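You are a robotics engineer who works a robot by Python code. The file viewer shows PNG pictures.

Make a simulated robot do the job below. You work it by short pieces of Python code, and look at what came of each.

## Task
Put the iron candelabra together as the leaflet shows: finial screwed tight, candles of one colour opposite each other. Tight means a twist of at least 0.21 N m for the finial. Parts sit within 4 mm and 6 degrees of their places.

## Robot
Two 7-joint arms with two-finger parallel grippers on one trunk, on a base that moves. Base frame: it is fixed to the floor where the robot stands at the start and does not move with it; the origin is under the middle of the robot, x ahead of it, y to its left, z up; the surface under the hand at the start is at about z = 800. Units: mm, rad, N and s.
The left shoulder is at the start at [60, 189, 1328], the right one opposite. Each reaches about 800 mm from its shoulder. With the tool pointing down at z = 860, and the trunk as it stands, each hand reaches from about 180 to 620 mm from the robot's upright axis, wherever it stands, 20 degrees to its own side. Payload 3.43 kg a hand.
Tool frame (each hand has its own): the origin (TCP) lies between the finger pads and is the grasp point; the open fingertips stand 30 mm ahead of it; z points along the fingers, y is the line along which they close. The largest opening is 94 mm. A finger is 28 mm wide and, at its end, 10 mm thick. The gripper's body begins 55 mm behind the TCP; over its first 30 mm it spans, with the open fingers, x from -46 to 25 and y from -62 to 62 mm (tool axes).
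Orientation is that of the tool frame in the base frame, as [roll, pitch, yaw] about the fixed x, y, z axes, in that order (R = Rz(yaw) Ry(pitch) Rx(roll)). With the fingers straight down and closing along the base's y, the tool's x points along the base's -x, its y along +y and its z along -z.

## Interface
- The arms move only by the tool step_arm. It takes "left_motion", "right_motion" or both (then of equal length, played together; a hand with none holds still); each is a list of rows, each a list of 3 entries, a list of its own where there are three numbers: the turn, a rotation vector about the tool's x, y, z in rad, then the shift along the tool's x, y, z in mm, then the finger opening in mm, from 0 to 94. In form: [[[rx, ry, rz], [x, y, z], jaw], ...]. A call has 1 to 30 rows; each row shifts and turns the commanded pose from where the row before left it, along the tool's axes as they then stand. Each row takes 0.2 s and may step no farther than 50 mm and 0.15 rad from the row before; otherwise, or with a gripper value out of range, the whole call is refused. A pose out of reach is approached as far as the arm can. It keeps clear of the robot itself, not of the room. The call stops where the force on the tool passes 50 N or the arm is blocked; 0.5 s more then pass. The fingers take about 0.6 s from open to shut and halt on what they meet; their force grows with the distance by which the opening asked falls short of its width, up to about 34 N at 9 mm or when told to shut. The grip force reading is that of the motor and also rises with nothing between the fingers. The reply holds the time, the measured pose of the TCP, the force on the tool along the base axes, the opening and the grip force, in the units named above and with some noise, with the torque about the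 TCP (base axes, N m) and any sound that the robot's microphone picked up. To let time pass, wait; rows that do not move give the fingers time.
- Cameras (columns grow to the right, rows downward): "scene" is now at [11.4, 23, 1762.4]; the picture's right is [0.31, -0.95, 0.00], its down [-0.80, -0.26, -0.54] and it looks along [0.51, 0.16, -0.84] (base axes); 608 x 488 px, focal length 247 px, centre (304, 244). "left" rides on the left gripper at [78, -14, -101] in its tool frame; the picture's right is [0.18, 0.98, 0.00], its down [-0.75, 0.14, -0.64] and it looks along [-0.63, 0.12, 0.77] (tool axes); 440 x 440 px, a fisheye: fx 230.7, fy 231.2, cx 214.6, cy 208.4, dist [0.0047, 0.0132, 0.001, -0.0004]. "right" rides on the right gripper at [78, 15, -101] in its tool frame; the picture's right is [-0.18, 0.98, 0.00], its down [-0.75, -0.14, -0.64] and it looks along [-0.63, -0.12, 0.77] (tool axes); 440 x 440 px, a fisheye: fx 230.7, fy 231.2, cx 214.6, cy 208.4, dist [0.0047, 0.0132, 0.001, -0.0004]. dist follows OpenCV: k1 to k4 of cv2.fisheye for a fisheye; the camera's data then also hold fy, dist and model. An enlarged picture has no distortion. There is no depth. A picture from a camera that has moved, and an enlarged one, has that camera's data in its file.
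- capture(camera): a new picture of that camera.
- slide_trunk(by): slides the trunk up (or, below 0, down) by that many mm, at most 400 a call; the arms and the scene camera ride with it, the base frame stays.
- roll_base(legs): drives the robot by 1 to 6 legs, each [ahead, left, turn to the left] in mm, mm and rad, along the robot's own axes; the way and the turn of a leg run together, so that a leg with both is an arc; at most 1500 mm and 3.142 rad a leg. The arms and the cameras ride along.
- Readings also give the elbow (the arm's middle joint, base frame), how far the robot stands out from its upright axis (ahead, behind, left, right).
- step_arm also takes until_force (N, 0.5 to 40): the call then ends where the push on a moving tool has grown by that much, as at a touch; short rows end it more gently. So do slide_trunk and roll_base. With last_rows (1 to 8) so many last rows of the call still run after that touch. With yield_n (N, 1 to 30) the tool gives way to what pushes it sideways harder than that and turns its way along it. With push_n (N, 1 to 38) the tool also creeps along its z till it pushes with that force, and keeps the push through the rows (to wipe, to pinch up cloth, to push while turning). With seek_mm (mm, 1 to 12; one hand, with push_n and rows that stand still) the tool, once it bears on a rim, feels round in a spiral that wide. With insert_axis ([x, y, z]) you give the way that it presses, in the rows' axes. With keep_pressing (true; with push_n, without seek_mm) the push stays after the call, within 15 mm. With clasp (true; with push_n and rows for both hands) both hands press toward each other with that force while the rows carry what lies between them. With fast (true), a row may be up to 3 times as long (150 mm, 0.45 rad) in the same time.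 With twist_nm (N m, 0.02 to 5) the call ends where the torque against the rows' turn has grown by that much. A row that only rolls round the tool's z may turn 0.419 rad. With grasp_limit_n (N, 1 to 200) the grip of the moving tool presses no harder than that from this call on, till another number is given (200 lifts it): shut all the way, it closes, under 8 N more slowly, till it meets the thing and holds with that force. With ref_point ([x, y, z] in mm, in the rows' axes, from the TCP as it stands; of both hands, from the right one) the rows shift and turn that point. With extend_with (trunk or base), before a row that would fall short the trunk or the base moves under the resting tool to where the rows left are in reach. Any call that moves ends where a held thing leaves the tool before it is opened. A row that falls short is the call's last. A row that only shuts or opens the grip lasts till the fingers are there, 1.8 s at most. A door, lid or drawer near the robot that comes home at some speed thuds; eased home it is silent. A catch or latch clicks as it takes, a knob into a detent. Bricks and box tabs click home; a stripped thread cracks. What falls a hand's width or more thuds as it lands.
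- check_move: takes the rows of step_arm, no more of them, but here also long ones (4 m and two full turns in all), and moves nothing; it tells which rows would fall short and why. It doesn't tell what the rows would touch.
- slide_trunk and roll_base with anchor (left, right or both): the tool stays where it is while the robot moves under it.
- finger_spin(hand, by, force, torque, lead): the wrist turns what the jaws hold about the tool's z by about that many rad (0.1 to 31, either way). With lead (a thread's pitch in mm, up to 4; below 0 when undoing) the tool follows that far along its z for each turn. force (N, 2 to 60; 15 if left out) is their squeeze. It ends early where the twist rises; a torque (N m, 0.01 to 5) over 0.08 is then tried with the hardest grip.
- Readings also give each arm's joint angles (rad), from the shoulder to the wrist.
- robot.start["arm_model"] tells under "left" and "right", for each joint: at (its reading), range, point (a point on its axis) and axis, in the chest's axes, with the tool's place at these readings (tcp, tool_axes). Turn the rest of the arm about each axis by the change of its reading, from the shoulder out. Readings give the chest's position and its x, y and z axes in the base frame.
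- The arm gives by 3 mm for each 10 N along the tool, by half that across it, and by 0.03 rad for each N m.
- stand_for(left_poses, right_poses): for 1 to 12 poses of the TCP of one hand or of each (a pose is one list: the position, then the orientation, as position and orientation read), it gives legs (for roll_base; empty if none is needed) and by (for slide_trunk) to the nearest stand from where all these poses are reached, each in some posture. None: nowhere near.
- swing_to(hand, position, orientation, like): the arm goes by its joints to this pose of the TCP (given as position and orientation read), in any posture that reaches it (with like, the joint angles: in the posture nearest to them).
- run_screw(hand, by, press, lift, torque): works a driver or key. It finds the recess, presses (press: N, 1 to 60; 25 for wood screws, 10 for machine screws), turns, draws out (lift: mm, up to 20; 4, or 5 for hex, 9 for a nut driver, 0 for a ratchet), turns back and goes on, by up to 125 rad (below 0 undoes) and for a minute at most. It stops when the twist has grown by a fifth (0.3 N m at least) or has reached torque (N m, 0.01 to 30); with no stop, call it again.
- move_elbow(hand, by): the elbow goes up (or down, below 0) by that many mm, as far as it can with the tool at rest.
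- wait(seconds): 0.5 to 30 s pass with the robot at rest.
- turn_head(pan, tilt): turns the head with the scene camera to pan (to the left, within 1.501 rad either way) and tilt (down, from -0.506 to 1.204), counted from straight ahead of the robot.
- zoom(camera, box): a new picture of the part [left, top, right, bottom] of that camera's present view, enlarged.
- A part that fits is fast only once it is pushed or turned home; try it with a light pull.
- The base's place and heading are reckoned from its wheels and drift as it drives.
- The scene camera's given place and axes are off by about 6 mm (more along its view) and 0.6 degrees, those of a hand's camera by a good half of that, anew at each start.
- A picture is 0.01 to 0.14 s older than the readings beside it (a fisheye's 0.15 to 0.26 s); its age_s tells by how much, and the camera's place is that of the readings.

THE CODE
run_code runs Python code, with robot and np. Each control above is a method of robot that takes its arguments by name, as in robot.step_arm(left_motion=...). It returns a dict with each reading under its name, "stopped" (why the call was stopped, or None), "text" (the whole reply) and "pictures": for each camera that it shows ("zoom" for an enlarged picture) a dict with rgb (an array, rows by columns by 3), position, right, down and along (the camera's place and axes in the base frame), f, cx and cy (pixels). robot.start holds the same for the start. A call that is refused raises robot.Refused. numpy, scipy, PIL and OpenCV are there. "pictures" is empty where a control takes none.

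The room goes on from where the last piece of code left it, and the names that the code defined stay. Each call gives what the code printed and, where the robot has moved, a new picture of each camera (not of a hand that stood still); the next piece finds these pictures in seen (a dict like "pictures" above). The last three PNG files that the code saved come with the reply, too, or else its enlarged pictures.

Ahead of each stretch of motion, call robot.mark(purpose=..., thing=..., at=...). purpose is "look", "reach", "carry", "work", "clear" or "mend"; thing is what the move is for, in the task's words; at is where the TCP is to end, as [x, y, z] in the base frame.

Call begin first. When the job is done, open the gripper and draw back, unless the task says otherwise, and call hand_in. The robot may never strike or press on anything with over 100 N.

Request:
begin()

```text
The code runs in /workdir/runs/start0.
time: 0.0
left_position: [361.9, 384.0, 1185.8]
left_orientation: [3.141, -0.002, 3.141]
left_force: [-0.3, 0.5, -0.4]
left_torque: [0.0, 0.01, 0.03]
left_width: 94.1
left_finger_force: 0.1
left_joint angles: [0.574, 0.382, 0.173, 1.969, 0.0, 0.618, -0.574]
left_elbow: [207.1, 281.2, 1593.7]
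right_position: [336.2, -240.3, 1177.8]
right_orientation: [3.142, -0.002, -3.14]
right_force: [-0.1, 0.3, 0.0]
right_torque: [0.03, -0.02, -0.02]
right_width: 94.0
right_finger_force: 0.2
right_joint angles: [0.187, 0.136, 0.354, 2.183, 0.0, 0.468, -0.187]
right_elbow: [184.5, -212.5, 1609.0]
trunk travel left (down, up): [-900.0, 90.0]
robot x, y, heading: [-1.3, 1.8, 0.001]
stands out: [416.0, 230.0, 445.0, 302.0]
chest position: [2.1, -0.5, 1328.1]
chest axes: [[1.0, 0.0, -0.0011], [0.0, 1.0, -0.0004], [0.0011, 0.0004, 1.0]]
head pan, tilt: [0.311, 0.998]
at 0 s; pictures: scene, right, left
```

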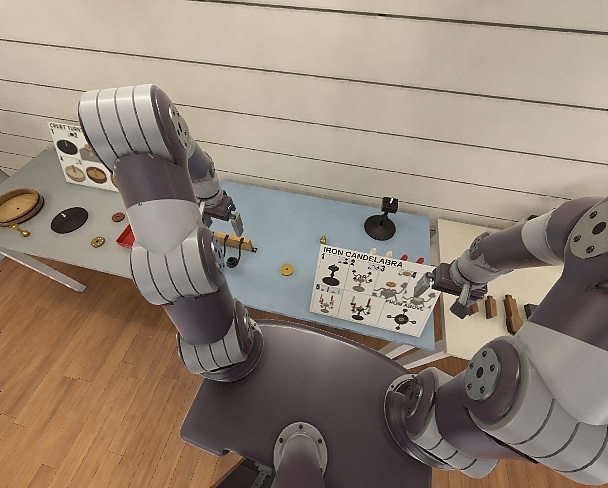

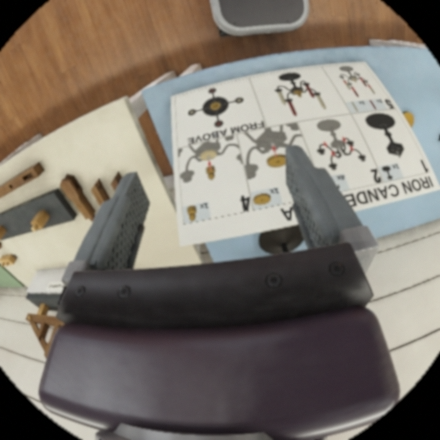

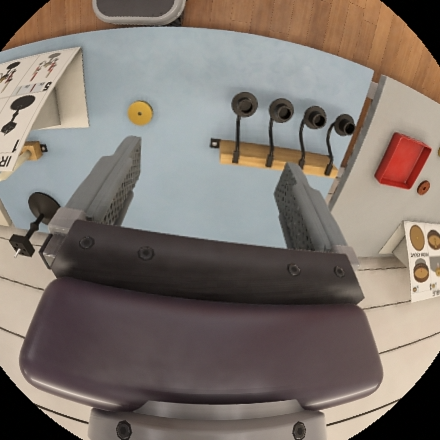

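```python
from PIL import Image
import cv2
def save(p,name,scale=1):
    im=Image.fromarray(p['rgb'])
    if scale!=1: im=im.resize((int(im.width*scale),int(im.height*scale)),Image.LANCZOS)
    im.save(name)
print(robot.start.keys())
z=robot.zoom(camera='scene',box=[305,235,445,345]); print(z['text'], z['pictures']['zoom']['rgb'].shape)
save(z['pictures']['zoom'],'leaf.png',1.5)
z=robot.zoom(camera='scene',box=[310,185,440,285]); save(z['pictures']['zoom'],'stem.png',1.5)
z=robot.zoom(camera='scene',box=[200,200,340,300]); save(z['pictures']['zoom'],'arms.png',1.5)
```

```text
dict_keys(['stopped', 'text', 'time', 'left_position', 'left_orientation', 'left_force', 'left_torque', 'left_width', 'left_finger_force', 'left_joint angles', 'left_elbow', 'right_position', 'right_orientation', 'right_force', 'right_torque', 'right_width', 'right_finger_force', 'right_joint angles', 'right_elbow', 'trunk travel left (down, up)', 'robot x, y, heading', 'stands out', 'chest position', 'chest axes', 'head pan, tilt', 'pictures', 'arm_model'])
4.34 times; it has an f, cx and cy of its own (488, 608, 3)
at 0 s; pictures: leaf.png, stem.png, arms.png
```

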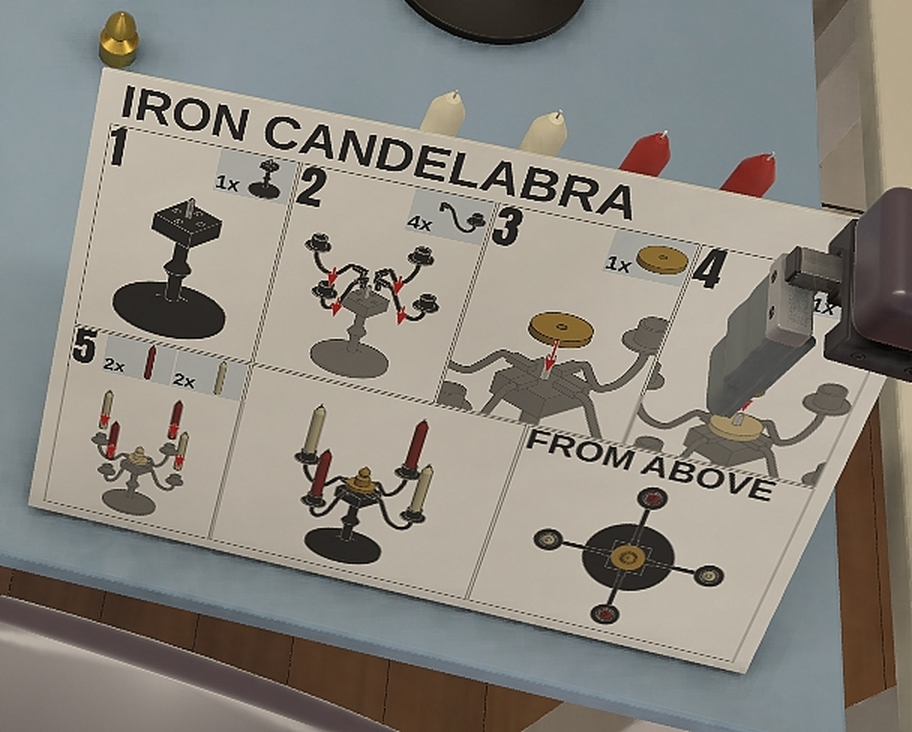

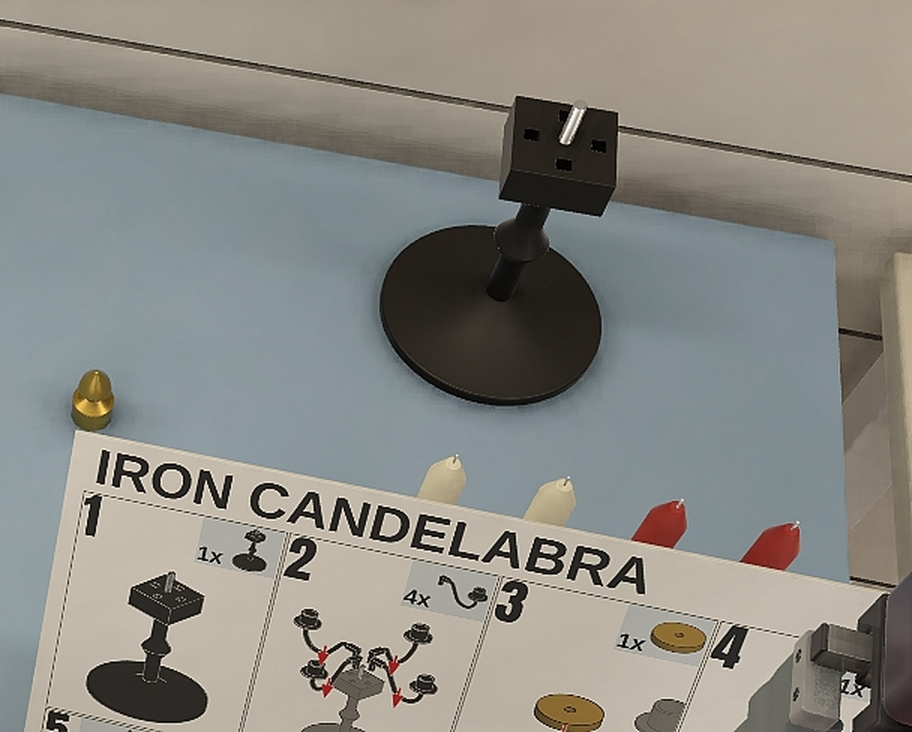

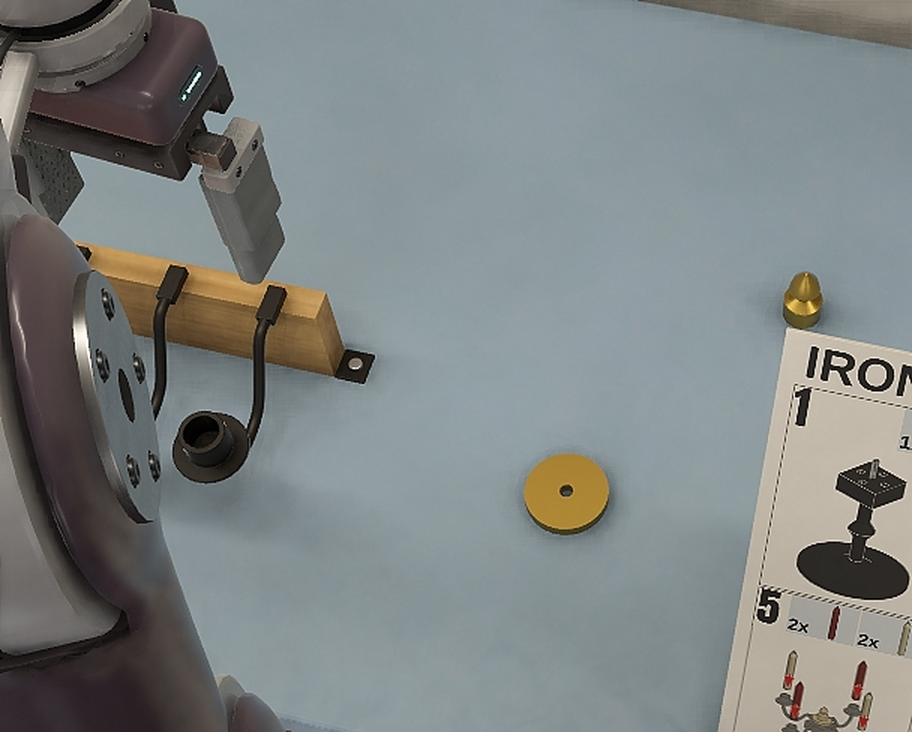

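```python
Z={}
def zoom(cam,box,name,scale=1.5):
    z=robot.zoom(camera=cam,box=box)['pictures']['zoom']; Z[name]=z; save(z,name+'.png',scale); return z
zoom('left',[200,70,370,200],'l_arms',2)
zoom('left',[0,100,140,290],'l_stem',2)
zoom('right',[165,80,340,255],'r_leaf',2)
print({k:v for k,v in Z['l_arms'].items() if k!='rgb'})
print(robot.start['arm_model'])
for c in ['scene','left','right']:
    print({k:v for k,v in robot.start['pictures'][c].items() if k!='rgb'})
```

```text
{'position': array([ 283.1,  369.3, 1286.6]), 'right': array([-1.833e-01,  9.830e-01, -8.000e-04]), 'down': array([0.7549, 0.1412, 0.6405]), 'along': array([ 0.6298,  0.1169, -0.7679]), 'f': 442.3, 'cx': 31.5, 'cy': 409.2, 'age_s': 0.218}
{'left': {'at': [0.57439, 0.3824, 0.17209, 1.96908, -0.00017, 0.61802, -0.57439], 'range': [[-2.25147, 2.25147], [-0.31416, 2.70526], [-0.45379, 1.65806], [0.03491, 2.56563], [-2.86234, 2.86234], [-2.00713, 0.95993], [-3.00197, 3.00197]], 'point': [[58.6, 188.3, -99.4], [58.5, 188.3, 0.6], [108.0, 220.4, 147.9], [202.8, 281.8, 264.8], [268.7, 324.4, 214.4], [358.4, 382.3, 64.6], [358.4, 382.4, -5.4]], 'axis': [[-0.0011, -0.0004, 1.0], [-0.5433, 0.8395, -0.0003], [-0.5433, 0.8395, -0.0003], [-0.5433, 0.8395, -0.0003], [-0.4873, -0.3151, 0.8144], [-0.5432, 0.8396, -0.0002], [-0.0011, -0.0004, 1.0]], 'slides': [False, False, False, False, False, False, False], 'tcp': [358.6, 382.4, -140.4], 'tool_axes': [[-1.0, 0.0, -0.0011], [0.0, 1.0, 0.0004], [0.0011, 0.0004, -1.0]]}, 'right': {'at': [0.18658, 0.13579, 0.35448, 2.18271, -0.00017, 0.46845, -0.1864], 'range': [[-2.25147, 2.25147], [-0.31416, 2.70526], [-0.45379, 1.65806], [0.03491, 2.56563], [-2.86234, 2.86234], [-2.00713, 0.95993], [-3.00197, 3.00197]], 'point': [[58.6, -189.4, -99.6], [58.5, -189.4, 0.4], [79.4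, -193.4, 157.7], [182.8, -213.0, 281.6], [251.7, -226.0, 220.1], [333.5, -241.3, 56.1], [333.6, -241.3, -13.9]], 'axis': [[0.0011, 0.0004, -1.0], [0.1855, 0.9826, 0.0006], [0.1855, 0.9826, 0.0006], [0.1855, 0.9826, 0.0006], [0.4449, -0.0834, -0.8917], [0.1853, 0.9827, 0.0006], [0.0013, 0.0003, -1.0]], 'slides': [False, False, False, False, False, False, False], 'tcp': [333.8, -241.3, -148.9], 'tool_axes': [[-1.0, 0.0, -0.0013], [0.0, 1.0, 0.0003], [0.0013, 0.0003, -1.0]]}}
{'position': array([  11.4,   23. , 1762.4]), 'right': array([ 3.052e-01, -9.523e-01,  1.000e-04]), 'down': array([-0.8012, -0.2568, -0.5405]), 'along': array([ 0.5147,  0.1649, -0.8414]), 'f': 247.2, 'cx': 304.0, 'cy': 244.0, 'age_s': 0.102}
{'position': array([ 283.1,  369.3, 1286.6]), 'right': array([-1.833e-01,  9.830e-01, -8.000e-04]), 'down': array([0.7549, 0.1412, 0.6405]), 'along': array([ 0.6298,  0.1169, -0.7679]), 'f': 230.7, 'cx': 214.6, 'cy': 208.4, 'fy': 231.2, 'dist': array([ 0.0047,  0.0132,  0.001 , -0.0004]), 'model': 'fisheye', 'age_s': 0.218}
{'position': array([ 259.3, -226.1, 1279. ]), 'right': array([1.834e-01, 9.830e-01, 3.000e-04]), 'down': array([ 0.7545, -0.141 ,  0.6409]), 'along': array([ 0.63  , -0.1173, -0.7677]), 'f': 230.7, 'cx': 214.6, 'cy': 208.4, 'fy': 231.2, 'dist': array([ 0.0047,  0.0132,  0.001 , -0.0004]), 'model': 'fisheye', 'age_s': 0.212}
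at 0 s; pictures: l_arms.png, l_stem.png, r_leaf.png
```

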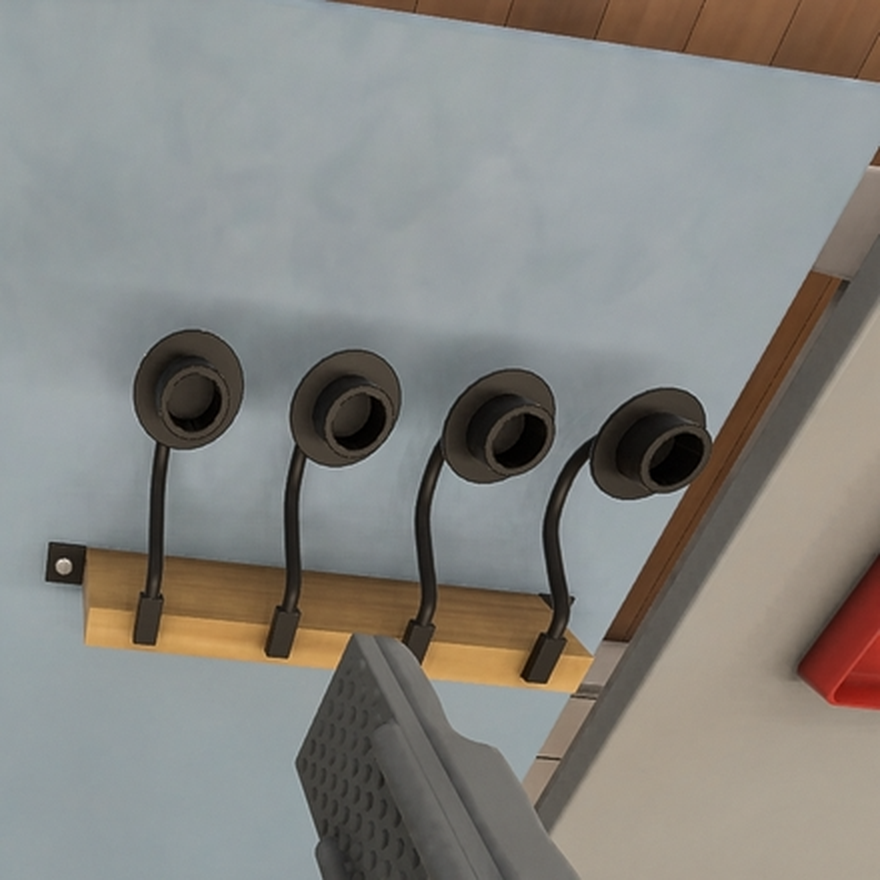

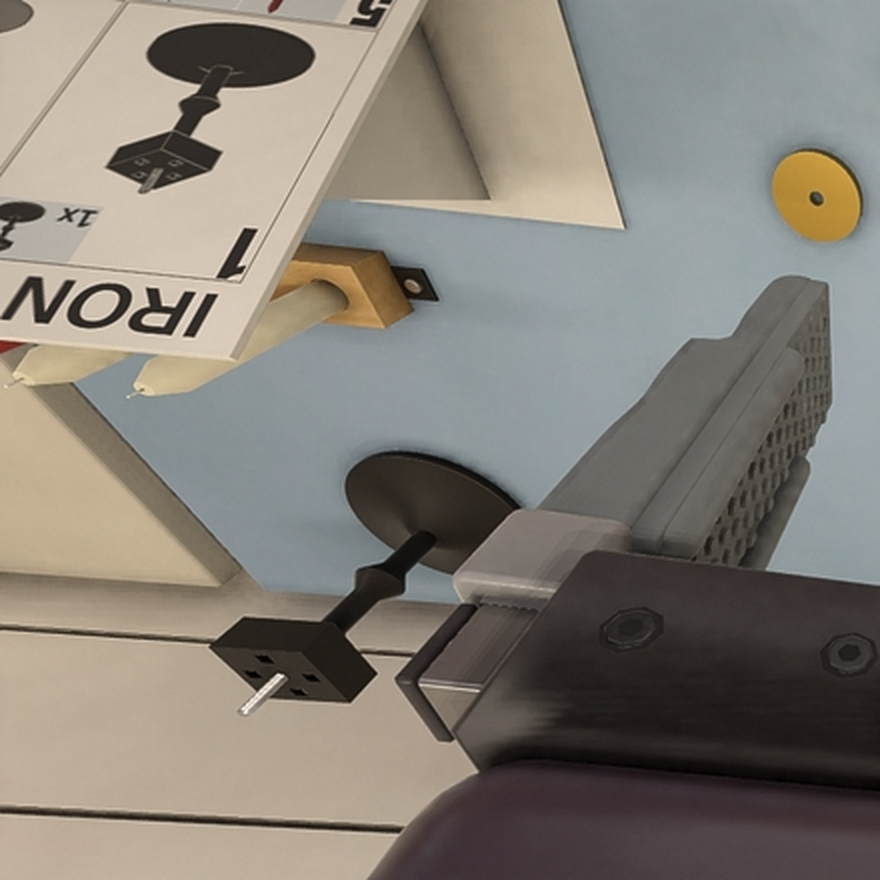

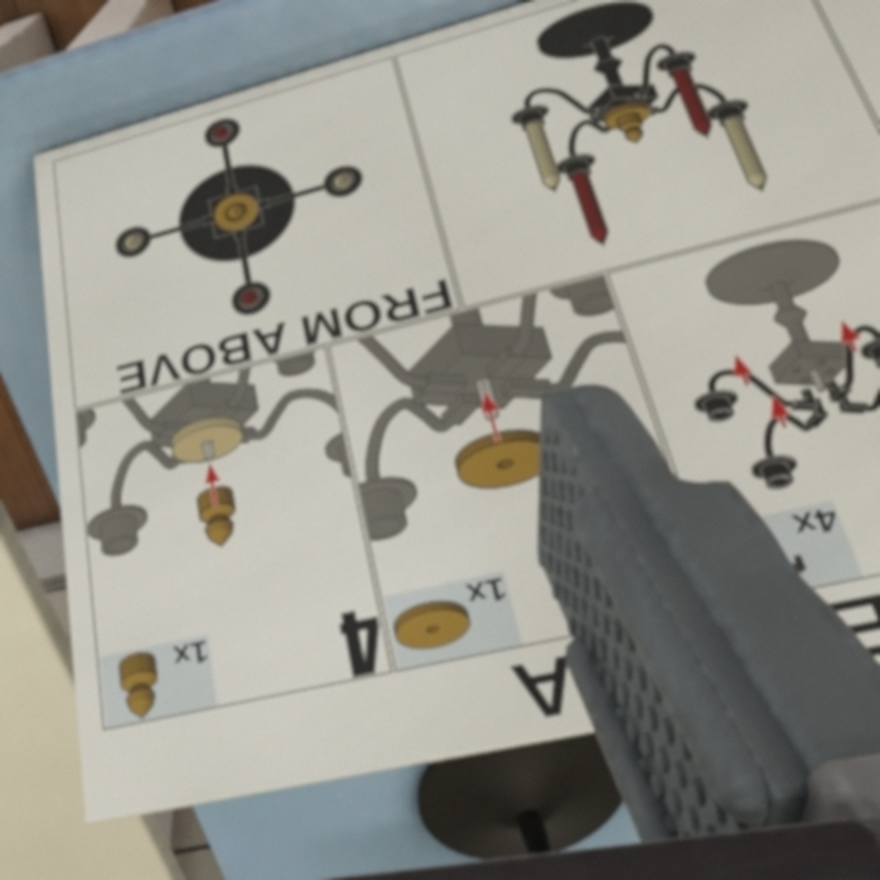

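```python
zoom('scene',[345,255,395,305],'leaf2',1.6)
zoom('scene',[355,185,415,245],'s_stem',1.6)
zoom('scene',[205,215,275,280],'s_arms',1.6)
for k in ['leaf2','s_stem','s_arms','l_stem']: print(k,Z[k]['rgb'].shape,{a:v for a,v in Z[k].items() if a in('f','cx','cy')})
```

```text
leaf2 (488, 608, 3) {'f': 2412.5, 'cx': -340.2, 'cy': -107.4}
s_stem (488, 608, 3) {'f': 2010.5, 'cx': -354.8, 'cy': 479.9}
s_arms (488, 608, 3) {'f': 1855.8, 'cx': 784.5, 'cy': 217.7}
l_stem (440, 440, 3) {'f': 348.7, 'cx': 532.5, 'cy': 256.1}
at 0 s; pictures: leaf2.png, s_stem.png, s_arms.png
```

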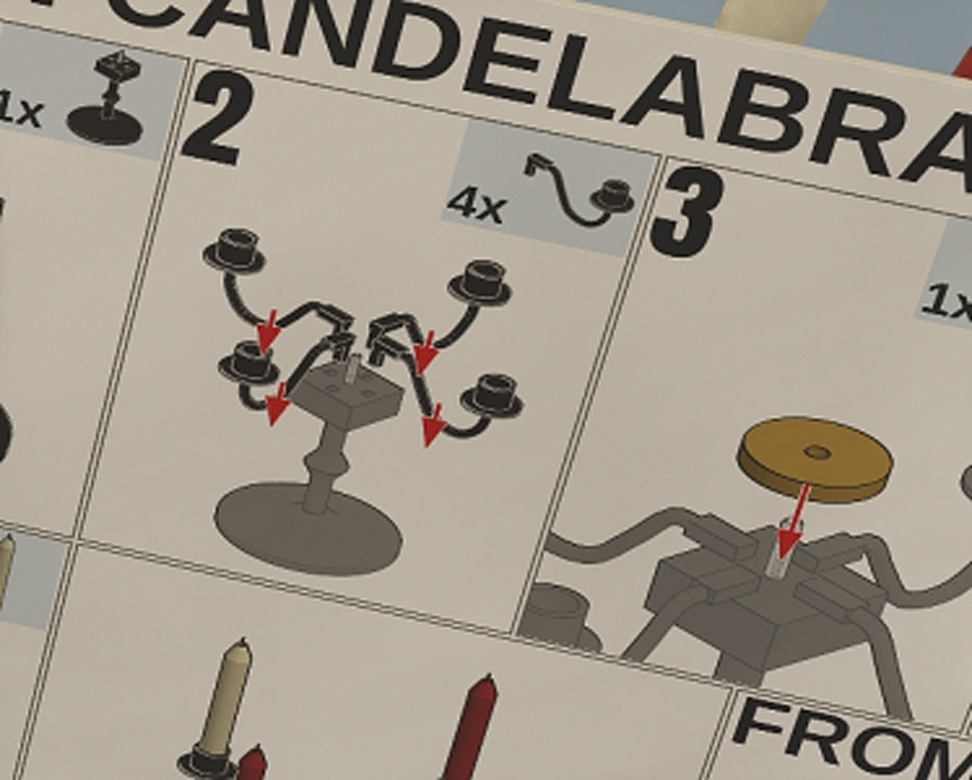

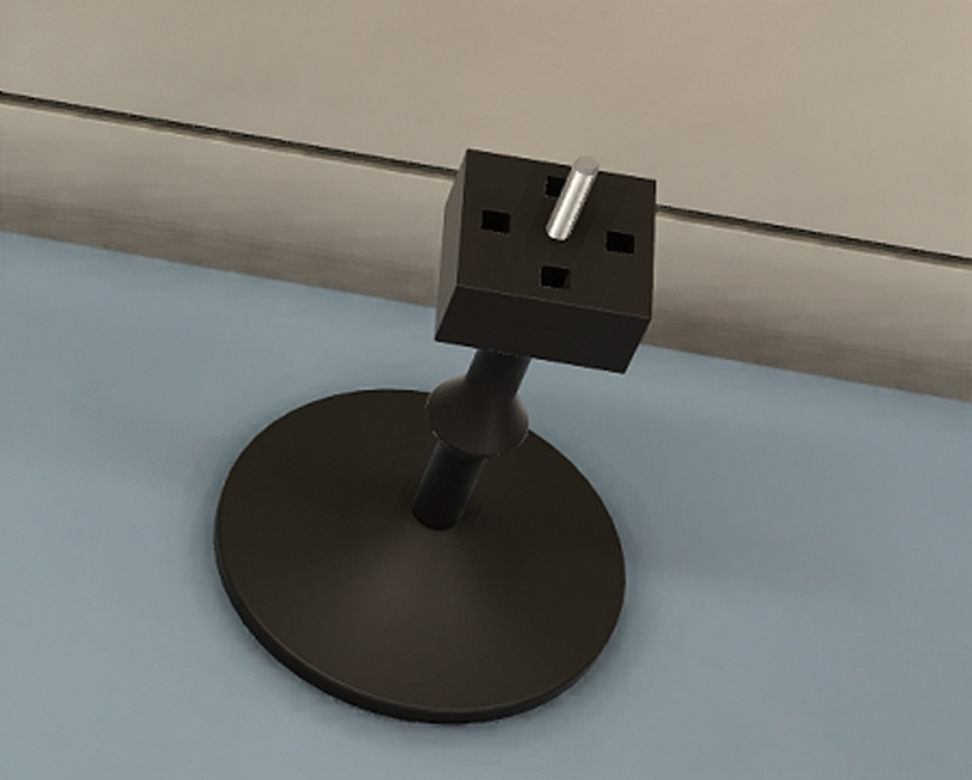

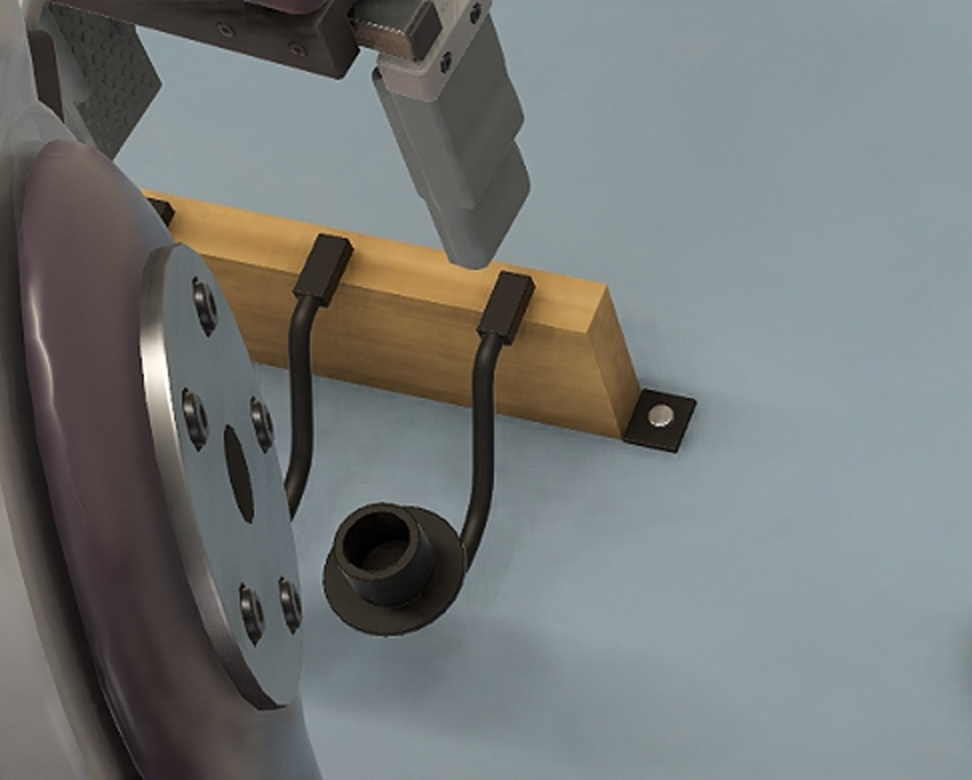

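```python
from scipy.spatial.transform import Rotation as Rot
from scipy.optimize import least_squares
np.set_printoptions(precision=2,suppress=True,linewidth=160)
def ray(p,u,v,s=1):
    u=u/s; v=v/s
    if p.get('model')=='fisheye':
        K=np.array([[p['f'],0,p['cx']],[0,p['fy'],p['cy']],[0,0,1]])
        xd=np.array([(u-p['cx'])/p['f'],(v-p['cy'])/p['fy']]); td=np.linalg.norm(xd); t=td;k=p['dist']
        for i in range(20): t=td/(1+k[0]*t**2+k[1]*t**4+k[2]*t**6+k[3]*t**8)
        d=np.r_[xd/td*np.sin(t),np.cos(t)]
    else: d=np.array([(u-p['cx'])/p['f'],(v-p['cy'])/p['f'],1])
    d=d[0]*np.array(p['right'])+d[1]*np.array(p['down'])+d[2]*np.array(p['along'])
    return np.array(p['position'],float),d/np.linalg.norm(d)
def proj(p,X,s=1):
    X=np.atleast_2d(X)-np.array(p['position']); c=np.c_[X@p['right'],X@p['down'],X@p['along']]
    if p.get('model')=='fisheye':
        r=np.hypot(c[:,0],c[:,1]); t=np.arctan2(r,c[:,2]);k=p['dist']; td=t*(1+k[0]*t**2+k[1]*t**4+k[2]*t**6+k[3]*t**8)
        o=np.c_[p['cx']+p['f']*td*c[:,0]/r,p['cy']+p['fy']*td*c[:,1]/r]
    else: o=np.c_[p['cx']+p['f']*c[:,0]/c[:,2],p['cy']+p['f']*c[:,1]/c[:,2]]
    return (o*s).squeeze()
def tri(*rs):
    A=np.zeros((3,3));b=np.zeros(3)
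    for o,d in rs:
        M=np.eye(3)-np.outer(d,d);A+=M;b+=M@o
    X=np.linalg.solve(A,b)
    return X,np.array([np.linalg.norm(np.cross(X-o,d)) for o,d in rs])
def onz(r,z): o,d=r; return o+d*(z-o[2])/d[2]
S=Z['s_stem'];L=Z['l_stem']
print('stud top',tri(ray(S,586,164,1.6),ray(L,243,712,2)))
print('hub corners')
print(tri(ray(S,458,286,1.6),ray(L,322,622,2)))
print(tri(ray(S,649,319,1.6),ray(L,210,647,2)))
print(tri(ray(S,467,149,1.6),ray(L,352,703,2)))
print('holes')
print(tri(ray(S,495,221,1.6),ray(L,310,678,2)))
print(tri(ray(S,555,276,1.6),ray(L,265,659,2)))
print(tri(ray(S,620,242,1.6),ray(L,252,675,2)))
A=Z['s_arms'];LA=Z['l_arms']
print('cup1',tri(ray(A,377,541,1.6),ray(LA,194,399,2)))
print('bar1',tri(ray(A,515,274,1.6),ray(LA,145,643,2)),tri(ray(A,493,333,1.6),ray(LA,150,598,2)))
print('bar2',tri(ray(A,334,237,1.6),ray(LA,277,657,2)))
print('screw',tri(ray(A,661,415,1.6),ray(LA,64,566,2)))
sc=robot.start['pictures']['scene']
zz=zoom('scene',[270,225,340,285],'s_disc',1.6)
zoom('left',[110,85,170,145],'l_disc',2)
zoom('scene',[360,230,430,285],'s_cand',1.6)
```

```text
stud top (array([ 793.9 , -108.48, 1009.92]), array([3.83, 3.83]))
hub corners
(array([767.93, -85.18, 958.98]), array([12.62, 12.62]))
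(array([ 766.68, -140.58,  978.81]), array([2.81, 2.81]))
(array([823.07, -75.78, 977.83]), array([3.27, 3.27]))
holes
(array([791.55, -88.49, 980.04]), array([3.4, 3.4]))
(array([ 774.59, -109.99,  979.23]), array([3.37, 3.37]))
(array([ 795.43, -128.03,  979.71]), array([3.13, 3.13]))
cup1 (array([366.96, 435.01, 923.42]), array([1.07, 1.07]))
bar1 (array([483.44, 445.99, 905.05]), array([2.59, 2.59])) (array([458.75, 442.11, 906.63]), array([1.94, 1.94]))
bar2 (array([471.9 , 506.23, 917.95]), array([2.08, 2.08]))
screw (array([486.14, 406.45, 826.79]), array([2.53, 2.53]))
at 0 s; pictures: s_disc.png, l_disc.png, s_cand.png
```

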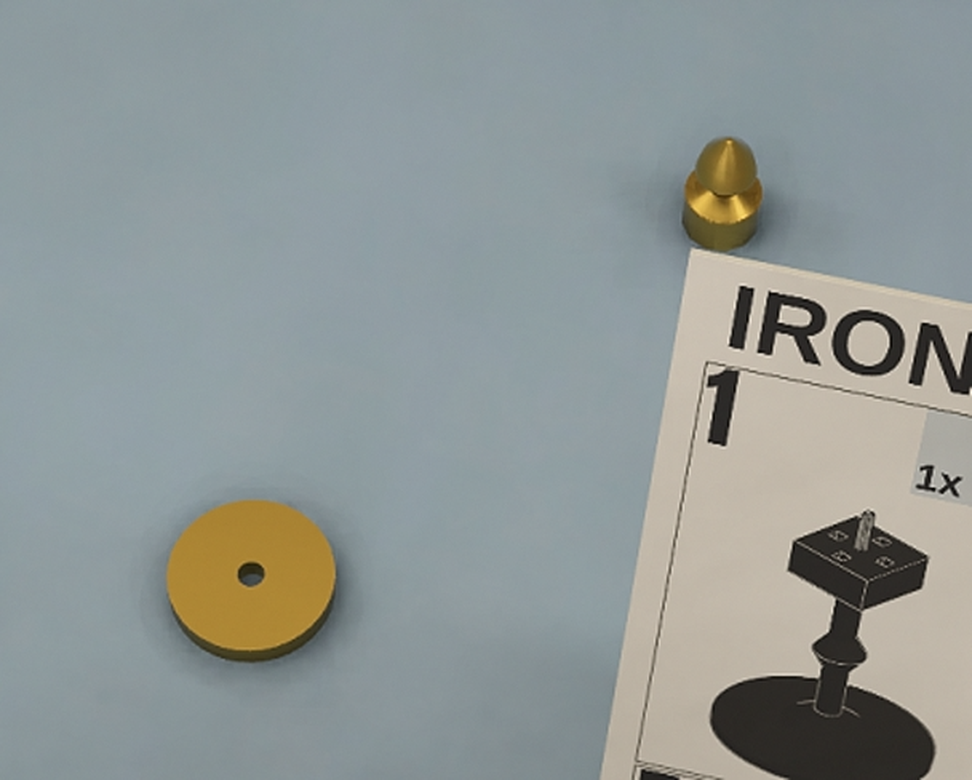

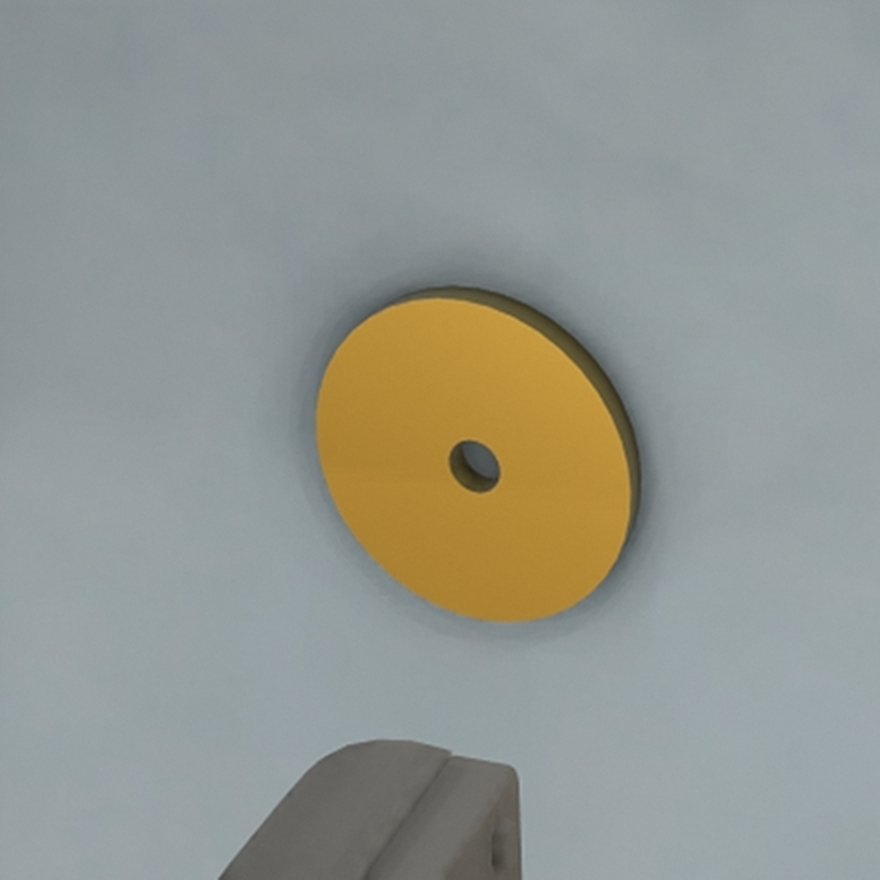

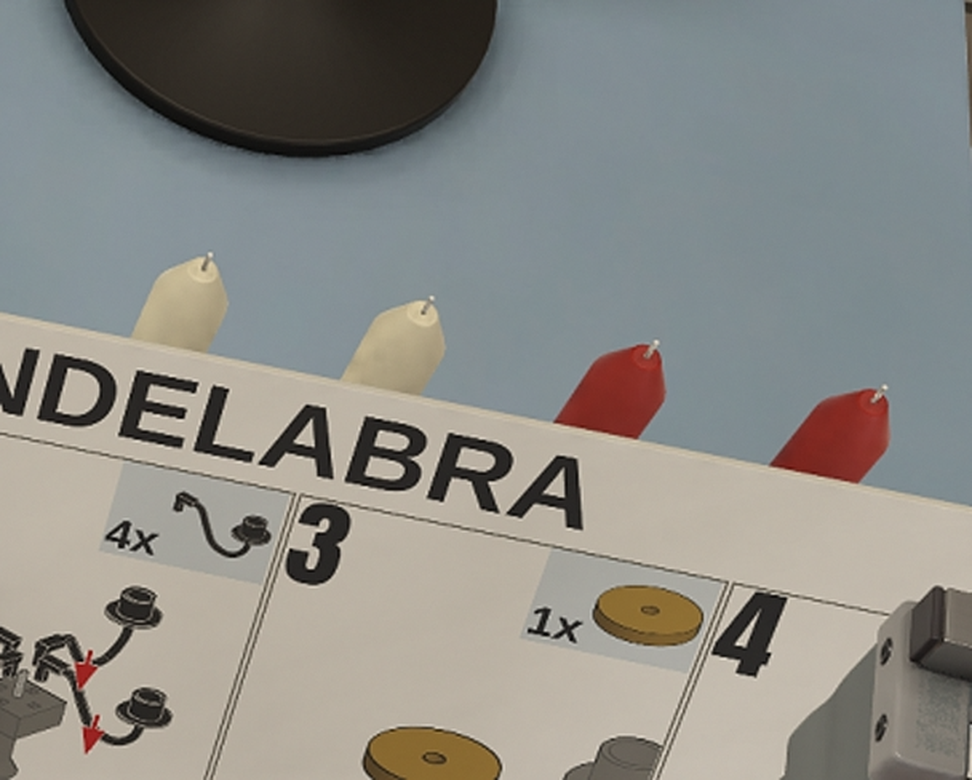

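```python
D=Z['s_disc'];LD=Z['l_disc'];C=Z['s_cand']
print('disc',tri(ray(D,251,573,1.6),ray(LD,475,466,2)))
print('cand1',tri(ray(C,205,268,1.6),ray(L,140,390,2)))
print('cand2',tri(ray(C,426,311,1.6),ray(L,17,381,2)))
print('leaf corner',tri(ray(D,692,249,1.6),ray(L,236,360,2)))
for zt in [800,810]:
    print(zt,'finial base',onz(ray(D,720,215,1.6),zt), 'stem base',onz(ray(S,420,560,1.6),zt),onz(ray(S,215,530,1.6),zt),onz(ray(S,625,590,1.6),zt))
    for nm,uv in dict(tbl_fr=(435,349),tbl_br=(429,219),tbl_b=(240,184),tbl_f=(250,306),leafBL=(309,311),leafBR=(419,337)).items(): print(nm,onz(ray(sc,*uv),zt))
zoom('left',[20,120,70,170],'l_cand',2)
zoom('left',[200,115,290,205],'l_a12',2)
zoom('right',[380,85,440,145],'r_fin',2)
```

```text
disc (array([441.44, 238.  , 822.72]), array([2.28, 2.28]))
cand1 (array([561.8 , -83.18, 959.46]), array([2.38, 2.38]))
cand2 (array([ 566.43, -142.42,  960.2 ]), array([1.95, 1.95]))
leaf corner (array([ 451.35,  105.44, 1066.52]), array([2., 2.]))
800 finial base [640.1  131.77 800.  ] stem base [ 799.24 -109.35  800.  ] [789.81 -34.42 800.  ] [ 808.56 -183.34  800.  ]
tbl_fr [ 313.46 -380.35  800.  ]
tbl_br [ 928.99 -332.6   800.  ]
tbl_b [865.28 664.99 800.  ]
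tbl_f [254.79 326.91 800.  ]
leafBL [307.28  97.07 800.  ]
leafBR [ 338.67 -322.21  800.  ]
810 finial base [633.56 130.64 810.  ] stem base [ 791.05 -107.97  810.  ] [781.72 -33.83 810.  ] [ 800.28 -181.2   810.  ]
tbl_fr [ 310.32 -376.16  810.  ]
tbl_br [ 919.45 -328.9   810.  ]
tbl_b [856.41 658.32 810.  ]
tbl_f [252.26 323.76 810.  ]
leafBL [304.21  96.3  810.  ]
leafBR [ 335.27 -318.62  810.  ]
at 0 s; pictures: l_cand.png, l_a12.png, r_fin.png
```

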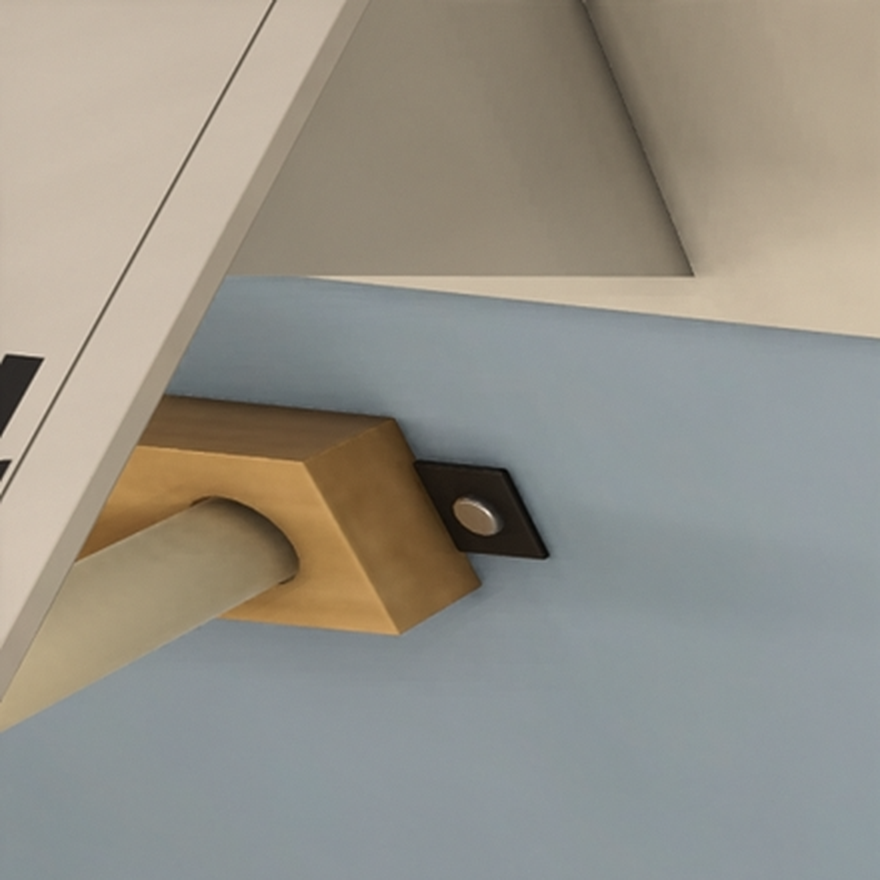

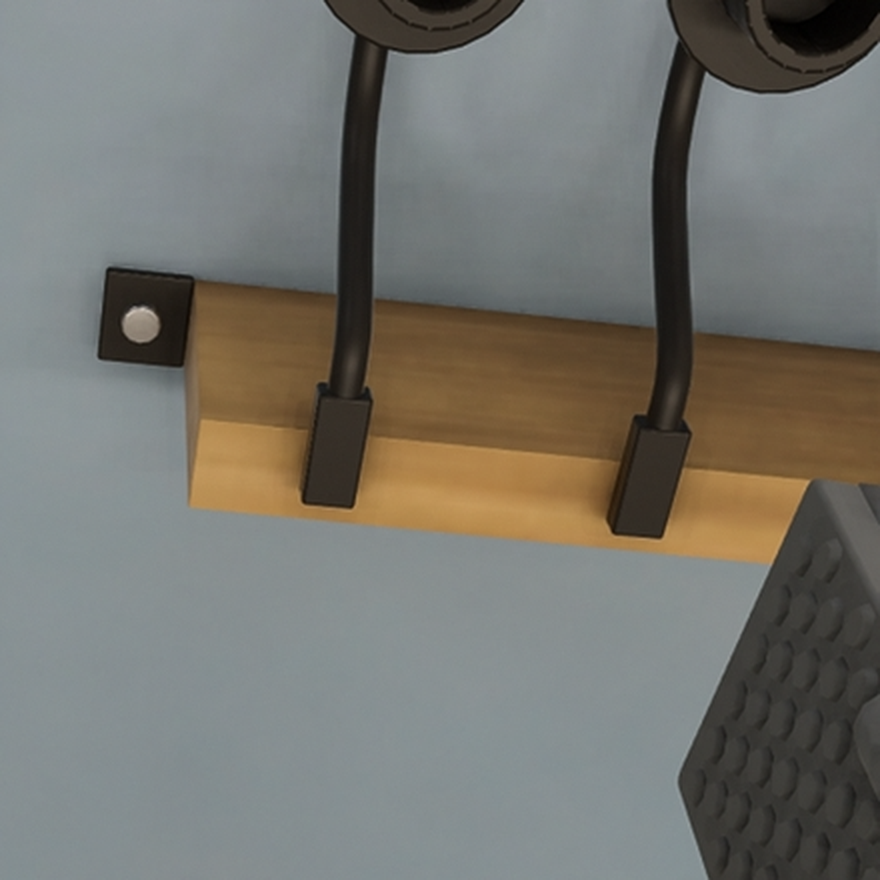

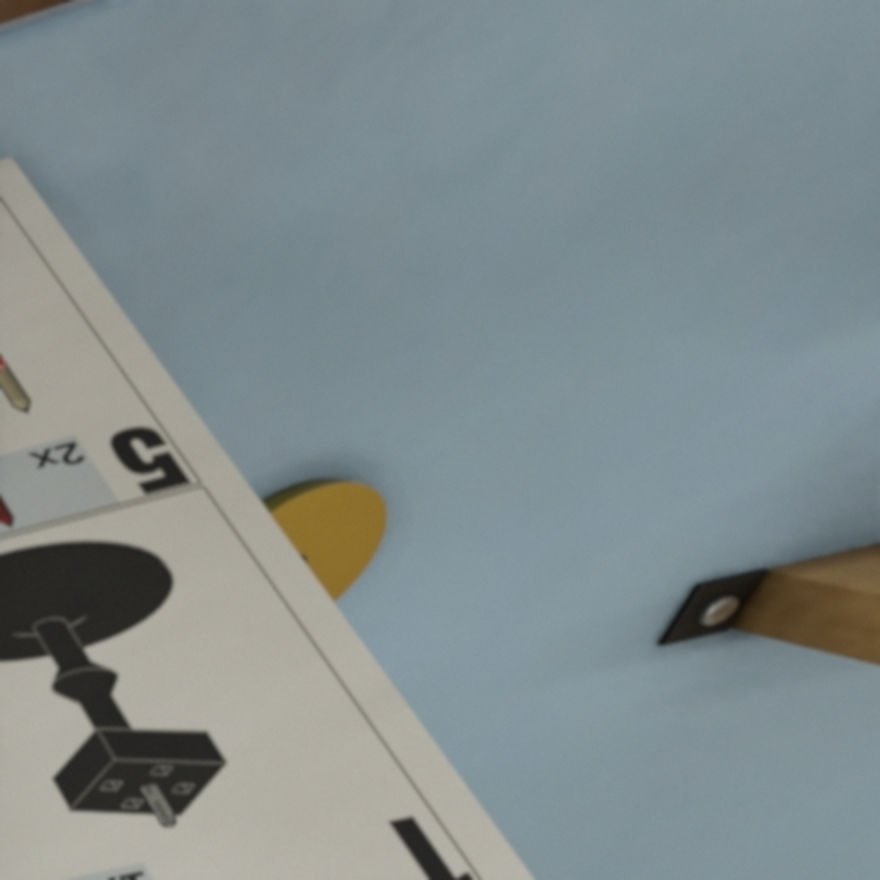

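```python
zoom('left',[70,0,210,90],'l_base',1.6)
zoom('right',[180,0,330,100],'r_base',1.6)
zoom('scene',[340,290,500,400],'s_edge',1.4)
def Rdown(psi): return Rot.from_euler('z',psi)*Rot.from_euler('xyz',[np.pi,0,np.pi])
def pose(p,R): return [float(x) for x in list(p)+list(R.as_euler('xyz'))]
for p in [(794,-108,990),(934,-98,1090),(700,300,1000),(750,300,1000),(800,300,1000),(850,300,1000),(900,300,1000)]:
    try:
        r=robot.stand_for(left_poses=[pose(p,Rdown(0))]); print(p,'L',{k:v for k,v in r.items() if k in('legs','by')})
        r=robot.stand_for(right_poses=[pose(p,Rdown(0))]); print(p,'R',{k:v for k,v in r.items() if k in('legs','by')})
    except Exception as e: print(p,e)
print(r)
# wall plank line seen by scene and left cameras
def plane(p,a,b,s):
    o,d1=ray(p,*a,s);_,d2=ray(p,*b,s);n=np.cross(d1,d2);n/=np.linalg.norm(n);return n,n@o
n1,c1=plane(S,(0,95),(971,262),1.6)
for ln in [((0,627),(215,639)),((0,806),(400,830))]:
    n2,c2=plane(L,*ln,2)
    print(np.linalg.solve(np.array([n1,n2,[0,1,0]]),[c1,c2,-108]),np.cross(n1,n2)/np.linalg.norm(np.cross(n1,n2)))
```

```text
(794, -108, 990) L {'legs': [[300.0, 0.0, 0.0], [0.0, 0.0, -0.262]], 'by': 0.0}
(794, -108, 990) R {'legs': [[300.0, 0.0, 0.0]], 'by': 0.0}
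(934, -98, 1090) L {'legs': None, 'by': None}
(934, -98, 1090) R {'legs': [[300.0, 0.0, 0.0], [0.0, 0.0, 0.524]], 'by': 0.0}
(700, 300, 1000) L {'legs': [[225.0, 0.0, 0.0]], 'by': 0.0}
(700, 300, 1000) R {'legs': [[300.0, 225.0, 0.0]], 'by': 0.0}
(750, 300, 1000) L {'legs': [[225.0, 75.0, 0.0]], 'by': -100.0}
(750, 300, 1000) R {'legs': [[300.0, 300.0, 0.0]], 'by': 0.0}
(800, 300, 1000) L {'legs': [[300.0, 0.0, 0.0]], 'by': 0.0}
(800, 300, 1000) R {'legs': [[300.0, 375.0, 0.0]], 'by': 0.0}
(850, 300, 1000) L {'legs': [[300.0, 75.0, 0.0], [0.0, 0.0, -0.262]], 'by': 0.0}
(850, 300, 1000) R {'legs': [[300.0, 375.0, 0.0], [0.0, 0.0, 0.262]], 'by': 0.0}
(900, 300, 1000) L {'legs': [[300.0, 150.0, 0.0], [0.0, 0.0, -0.262]], 'by': 0.0}
(900, 300, 1000) R {'legs': [[300.0, 375.0, 0.0], [0.0, 0.0, 0.262]], 'by': -100.0}
{'stopped': None, 'text': 'legs: [[300.0, 375.0, 0.0], [0.0, 0.0, 0.262]]\nby: -100.0', 'legs': [[300.0, 375.0, 0.0], [0.0, 0.0, 0.262]], 'by': -100.0, 'pictures': {}}
[1010.09 -108.    788.72] [-0.01  1.   -0.06]
[ 655.97 -108.   1137.33] [-0.09  1.    0.02]
at 0 s; pictures: scene, l_base.png, r_base.png, s_edge.png
```

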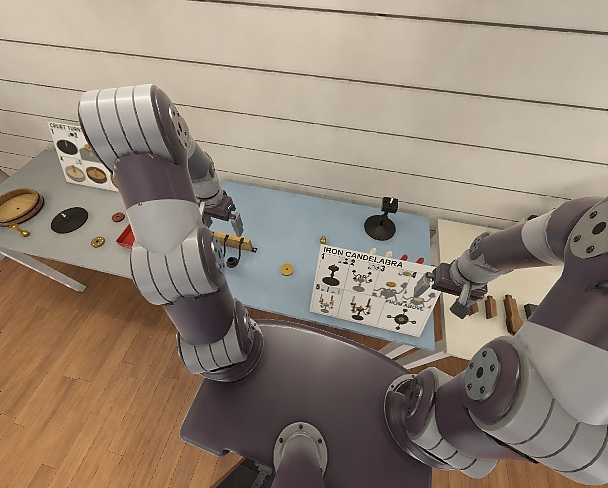

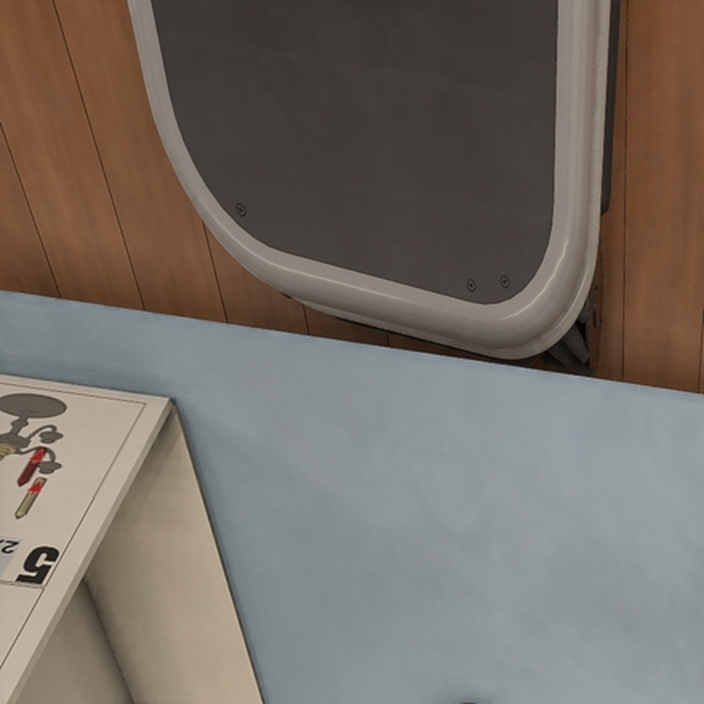

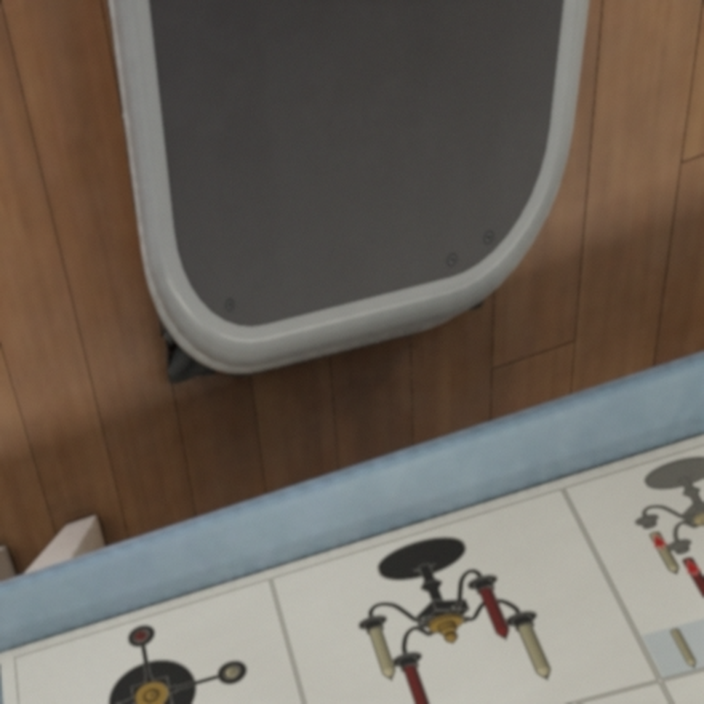

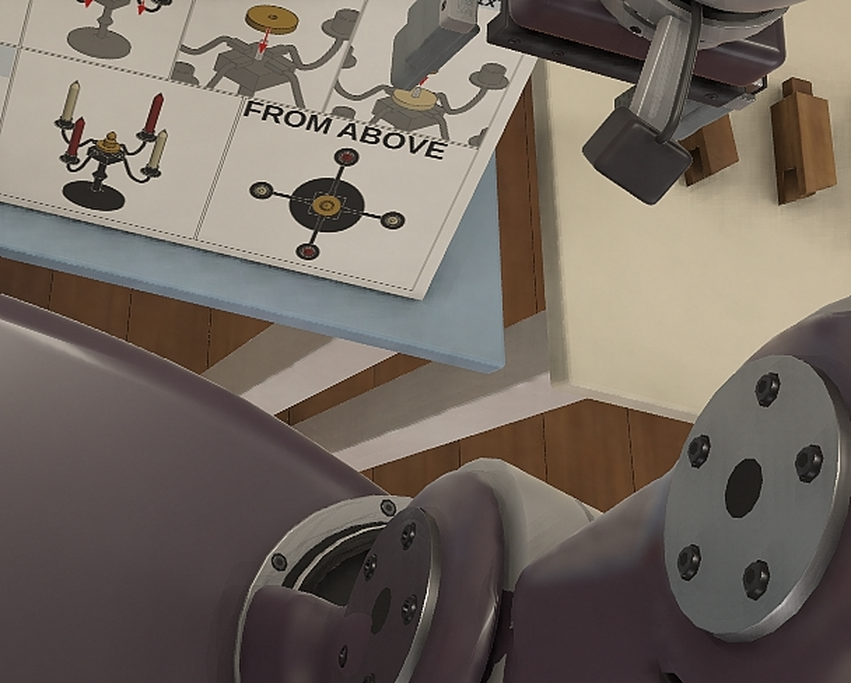

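```python
AM=robot.start['arm_model']
def fk(hand,q,full=False):
    m=AM[hand];R=np.eye(3);t=np.zeros(3);pts=[]
    for i in range(7):
        p=np.array(m['point'][i]);a=np.array(m['axis'][i]);a=a/np.linalg.norm(a)
        pts.append(R@p+t)
        Ri=Rot.from_rotvec(a*(q[i]-m['at'][i])).as_matrix()
        t=R@(p-Ri@p)+t;R=R@Ri
    P=R@np.array(m['tcp'])+t;Q=R@np.array(m['tool_axes']).T
    return (P,Q,np.array(pts)) if full else (P,Q)
def ik(hand,p,R,stand=(0,0,0,1328),q0=None,w=0.02):
    m=AM[hand];rg=np.array(m['range']);Rs=Rot.from_euler('z',stand[2]).as_matrix()
    pc=Rs.T@(np.array(p)-[stand[0],stand[1],stand[3]]);Rc=Rs.T@R.as_matrix()
    if q0 is None:
        q0=np.array(m['at']);sh=np.array(m['point'][0]);az=np.arctan2(pc[1]-sh[1],pc[0]-sh[0])
        psi=np.arctan2(-Rc[1,0],-Rc[0,0]);d=(psi-az+np.pi)%(2*np.pi)-np.pi
        q0[0]=az if hand=='left' else -az;q0[6]=d
    q0=np.clip(q0,rg[:,0]+.04,rg[:,1]-.04)
    def f(q):
        P,Q=fk(hand,q);return np.r_[P-pc,300*Rot.from_matrix(Q@Rc.T).as_rotvec(),w*(q-q0)]
    s=least_squares(f,q0,bounds=(rg[:,0]+.03,rg[:,1]-.03))
    return s.x,np.linalg.norm(s.fun[:6])
def Rt(psi,tilt=0): # tilt>0: fingers lean toward tool -x (away from the camera side)
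    return Rdown(psi)*Rot.from_euler('y',-tilt)
for zc in [1328,1410]:
  for z in [840,930,1000,1050,1100,1160,1200]:
    out=[]
    for tilt in [0,.26,.52,.79]:
        ok=[r for r in range(80,780,20) if ik('left',(58.5+r,188.3,z),Rt(0,tilt),(0,0,0,zc))[1]<1]
        out.append((min(ok),max(ok)) if ok else None)
    print(zc,z,out)
print(Rt(0,.5).as_matrix())
print(robot.check_move(left_motion=[[[0,0,0.4],[30,0,0],94]])['text'])
```

```text
1328 840 [(80, 520), (80, 560), (80, 600), (80, 620)]
1328 930 [(80, 540), (80, 600), (80, 640), (80, 680)]
1328 1000 [(80, 560), (80, 620), (80, 660), (100, 700)]
1328 1050 [(80, 540), (80, 620), (80, 680), (120, 720)]
1328 1100 [(100, 540), (140, 620), (160, 680), (100, 720)]
1328 1160 [(160, 500), (200, 620), (240, 680), (240, 740)]
1328 1200 [(180, 480), (220, 600), (260, 680), (280, 740)]
1410 840 [(80, 460), (80, 500), (80, 540), (80, 560)]
1410 930 [(80, 520), (80, 560), (80, 600), (80, 620)]
1410 1000 [(80, 540), (80, 600), (80, 640), (80, 660)]
1410 1050 [(80, 540), (80, 620), (80, 660), (100, 680)]
1410 1100 [(80, 540), (80, 620), (80, 680), (100, 700)]
1410 1160 [(80, 540), (100, 620), (80, 680), (100, 720)]
1410 1200 [(120, 520), (160, 620), (180, 680), (100, 720)]
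[[-0.88  0.    0.48]
 [ 0.    1.    0.  ]
 [-0.48  0.   -0.88]]
every row is in reach
at 0 s; pictures: scene
```

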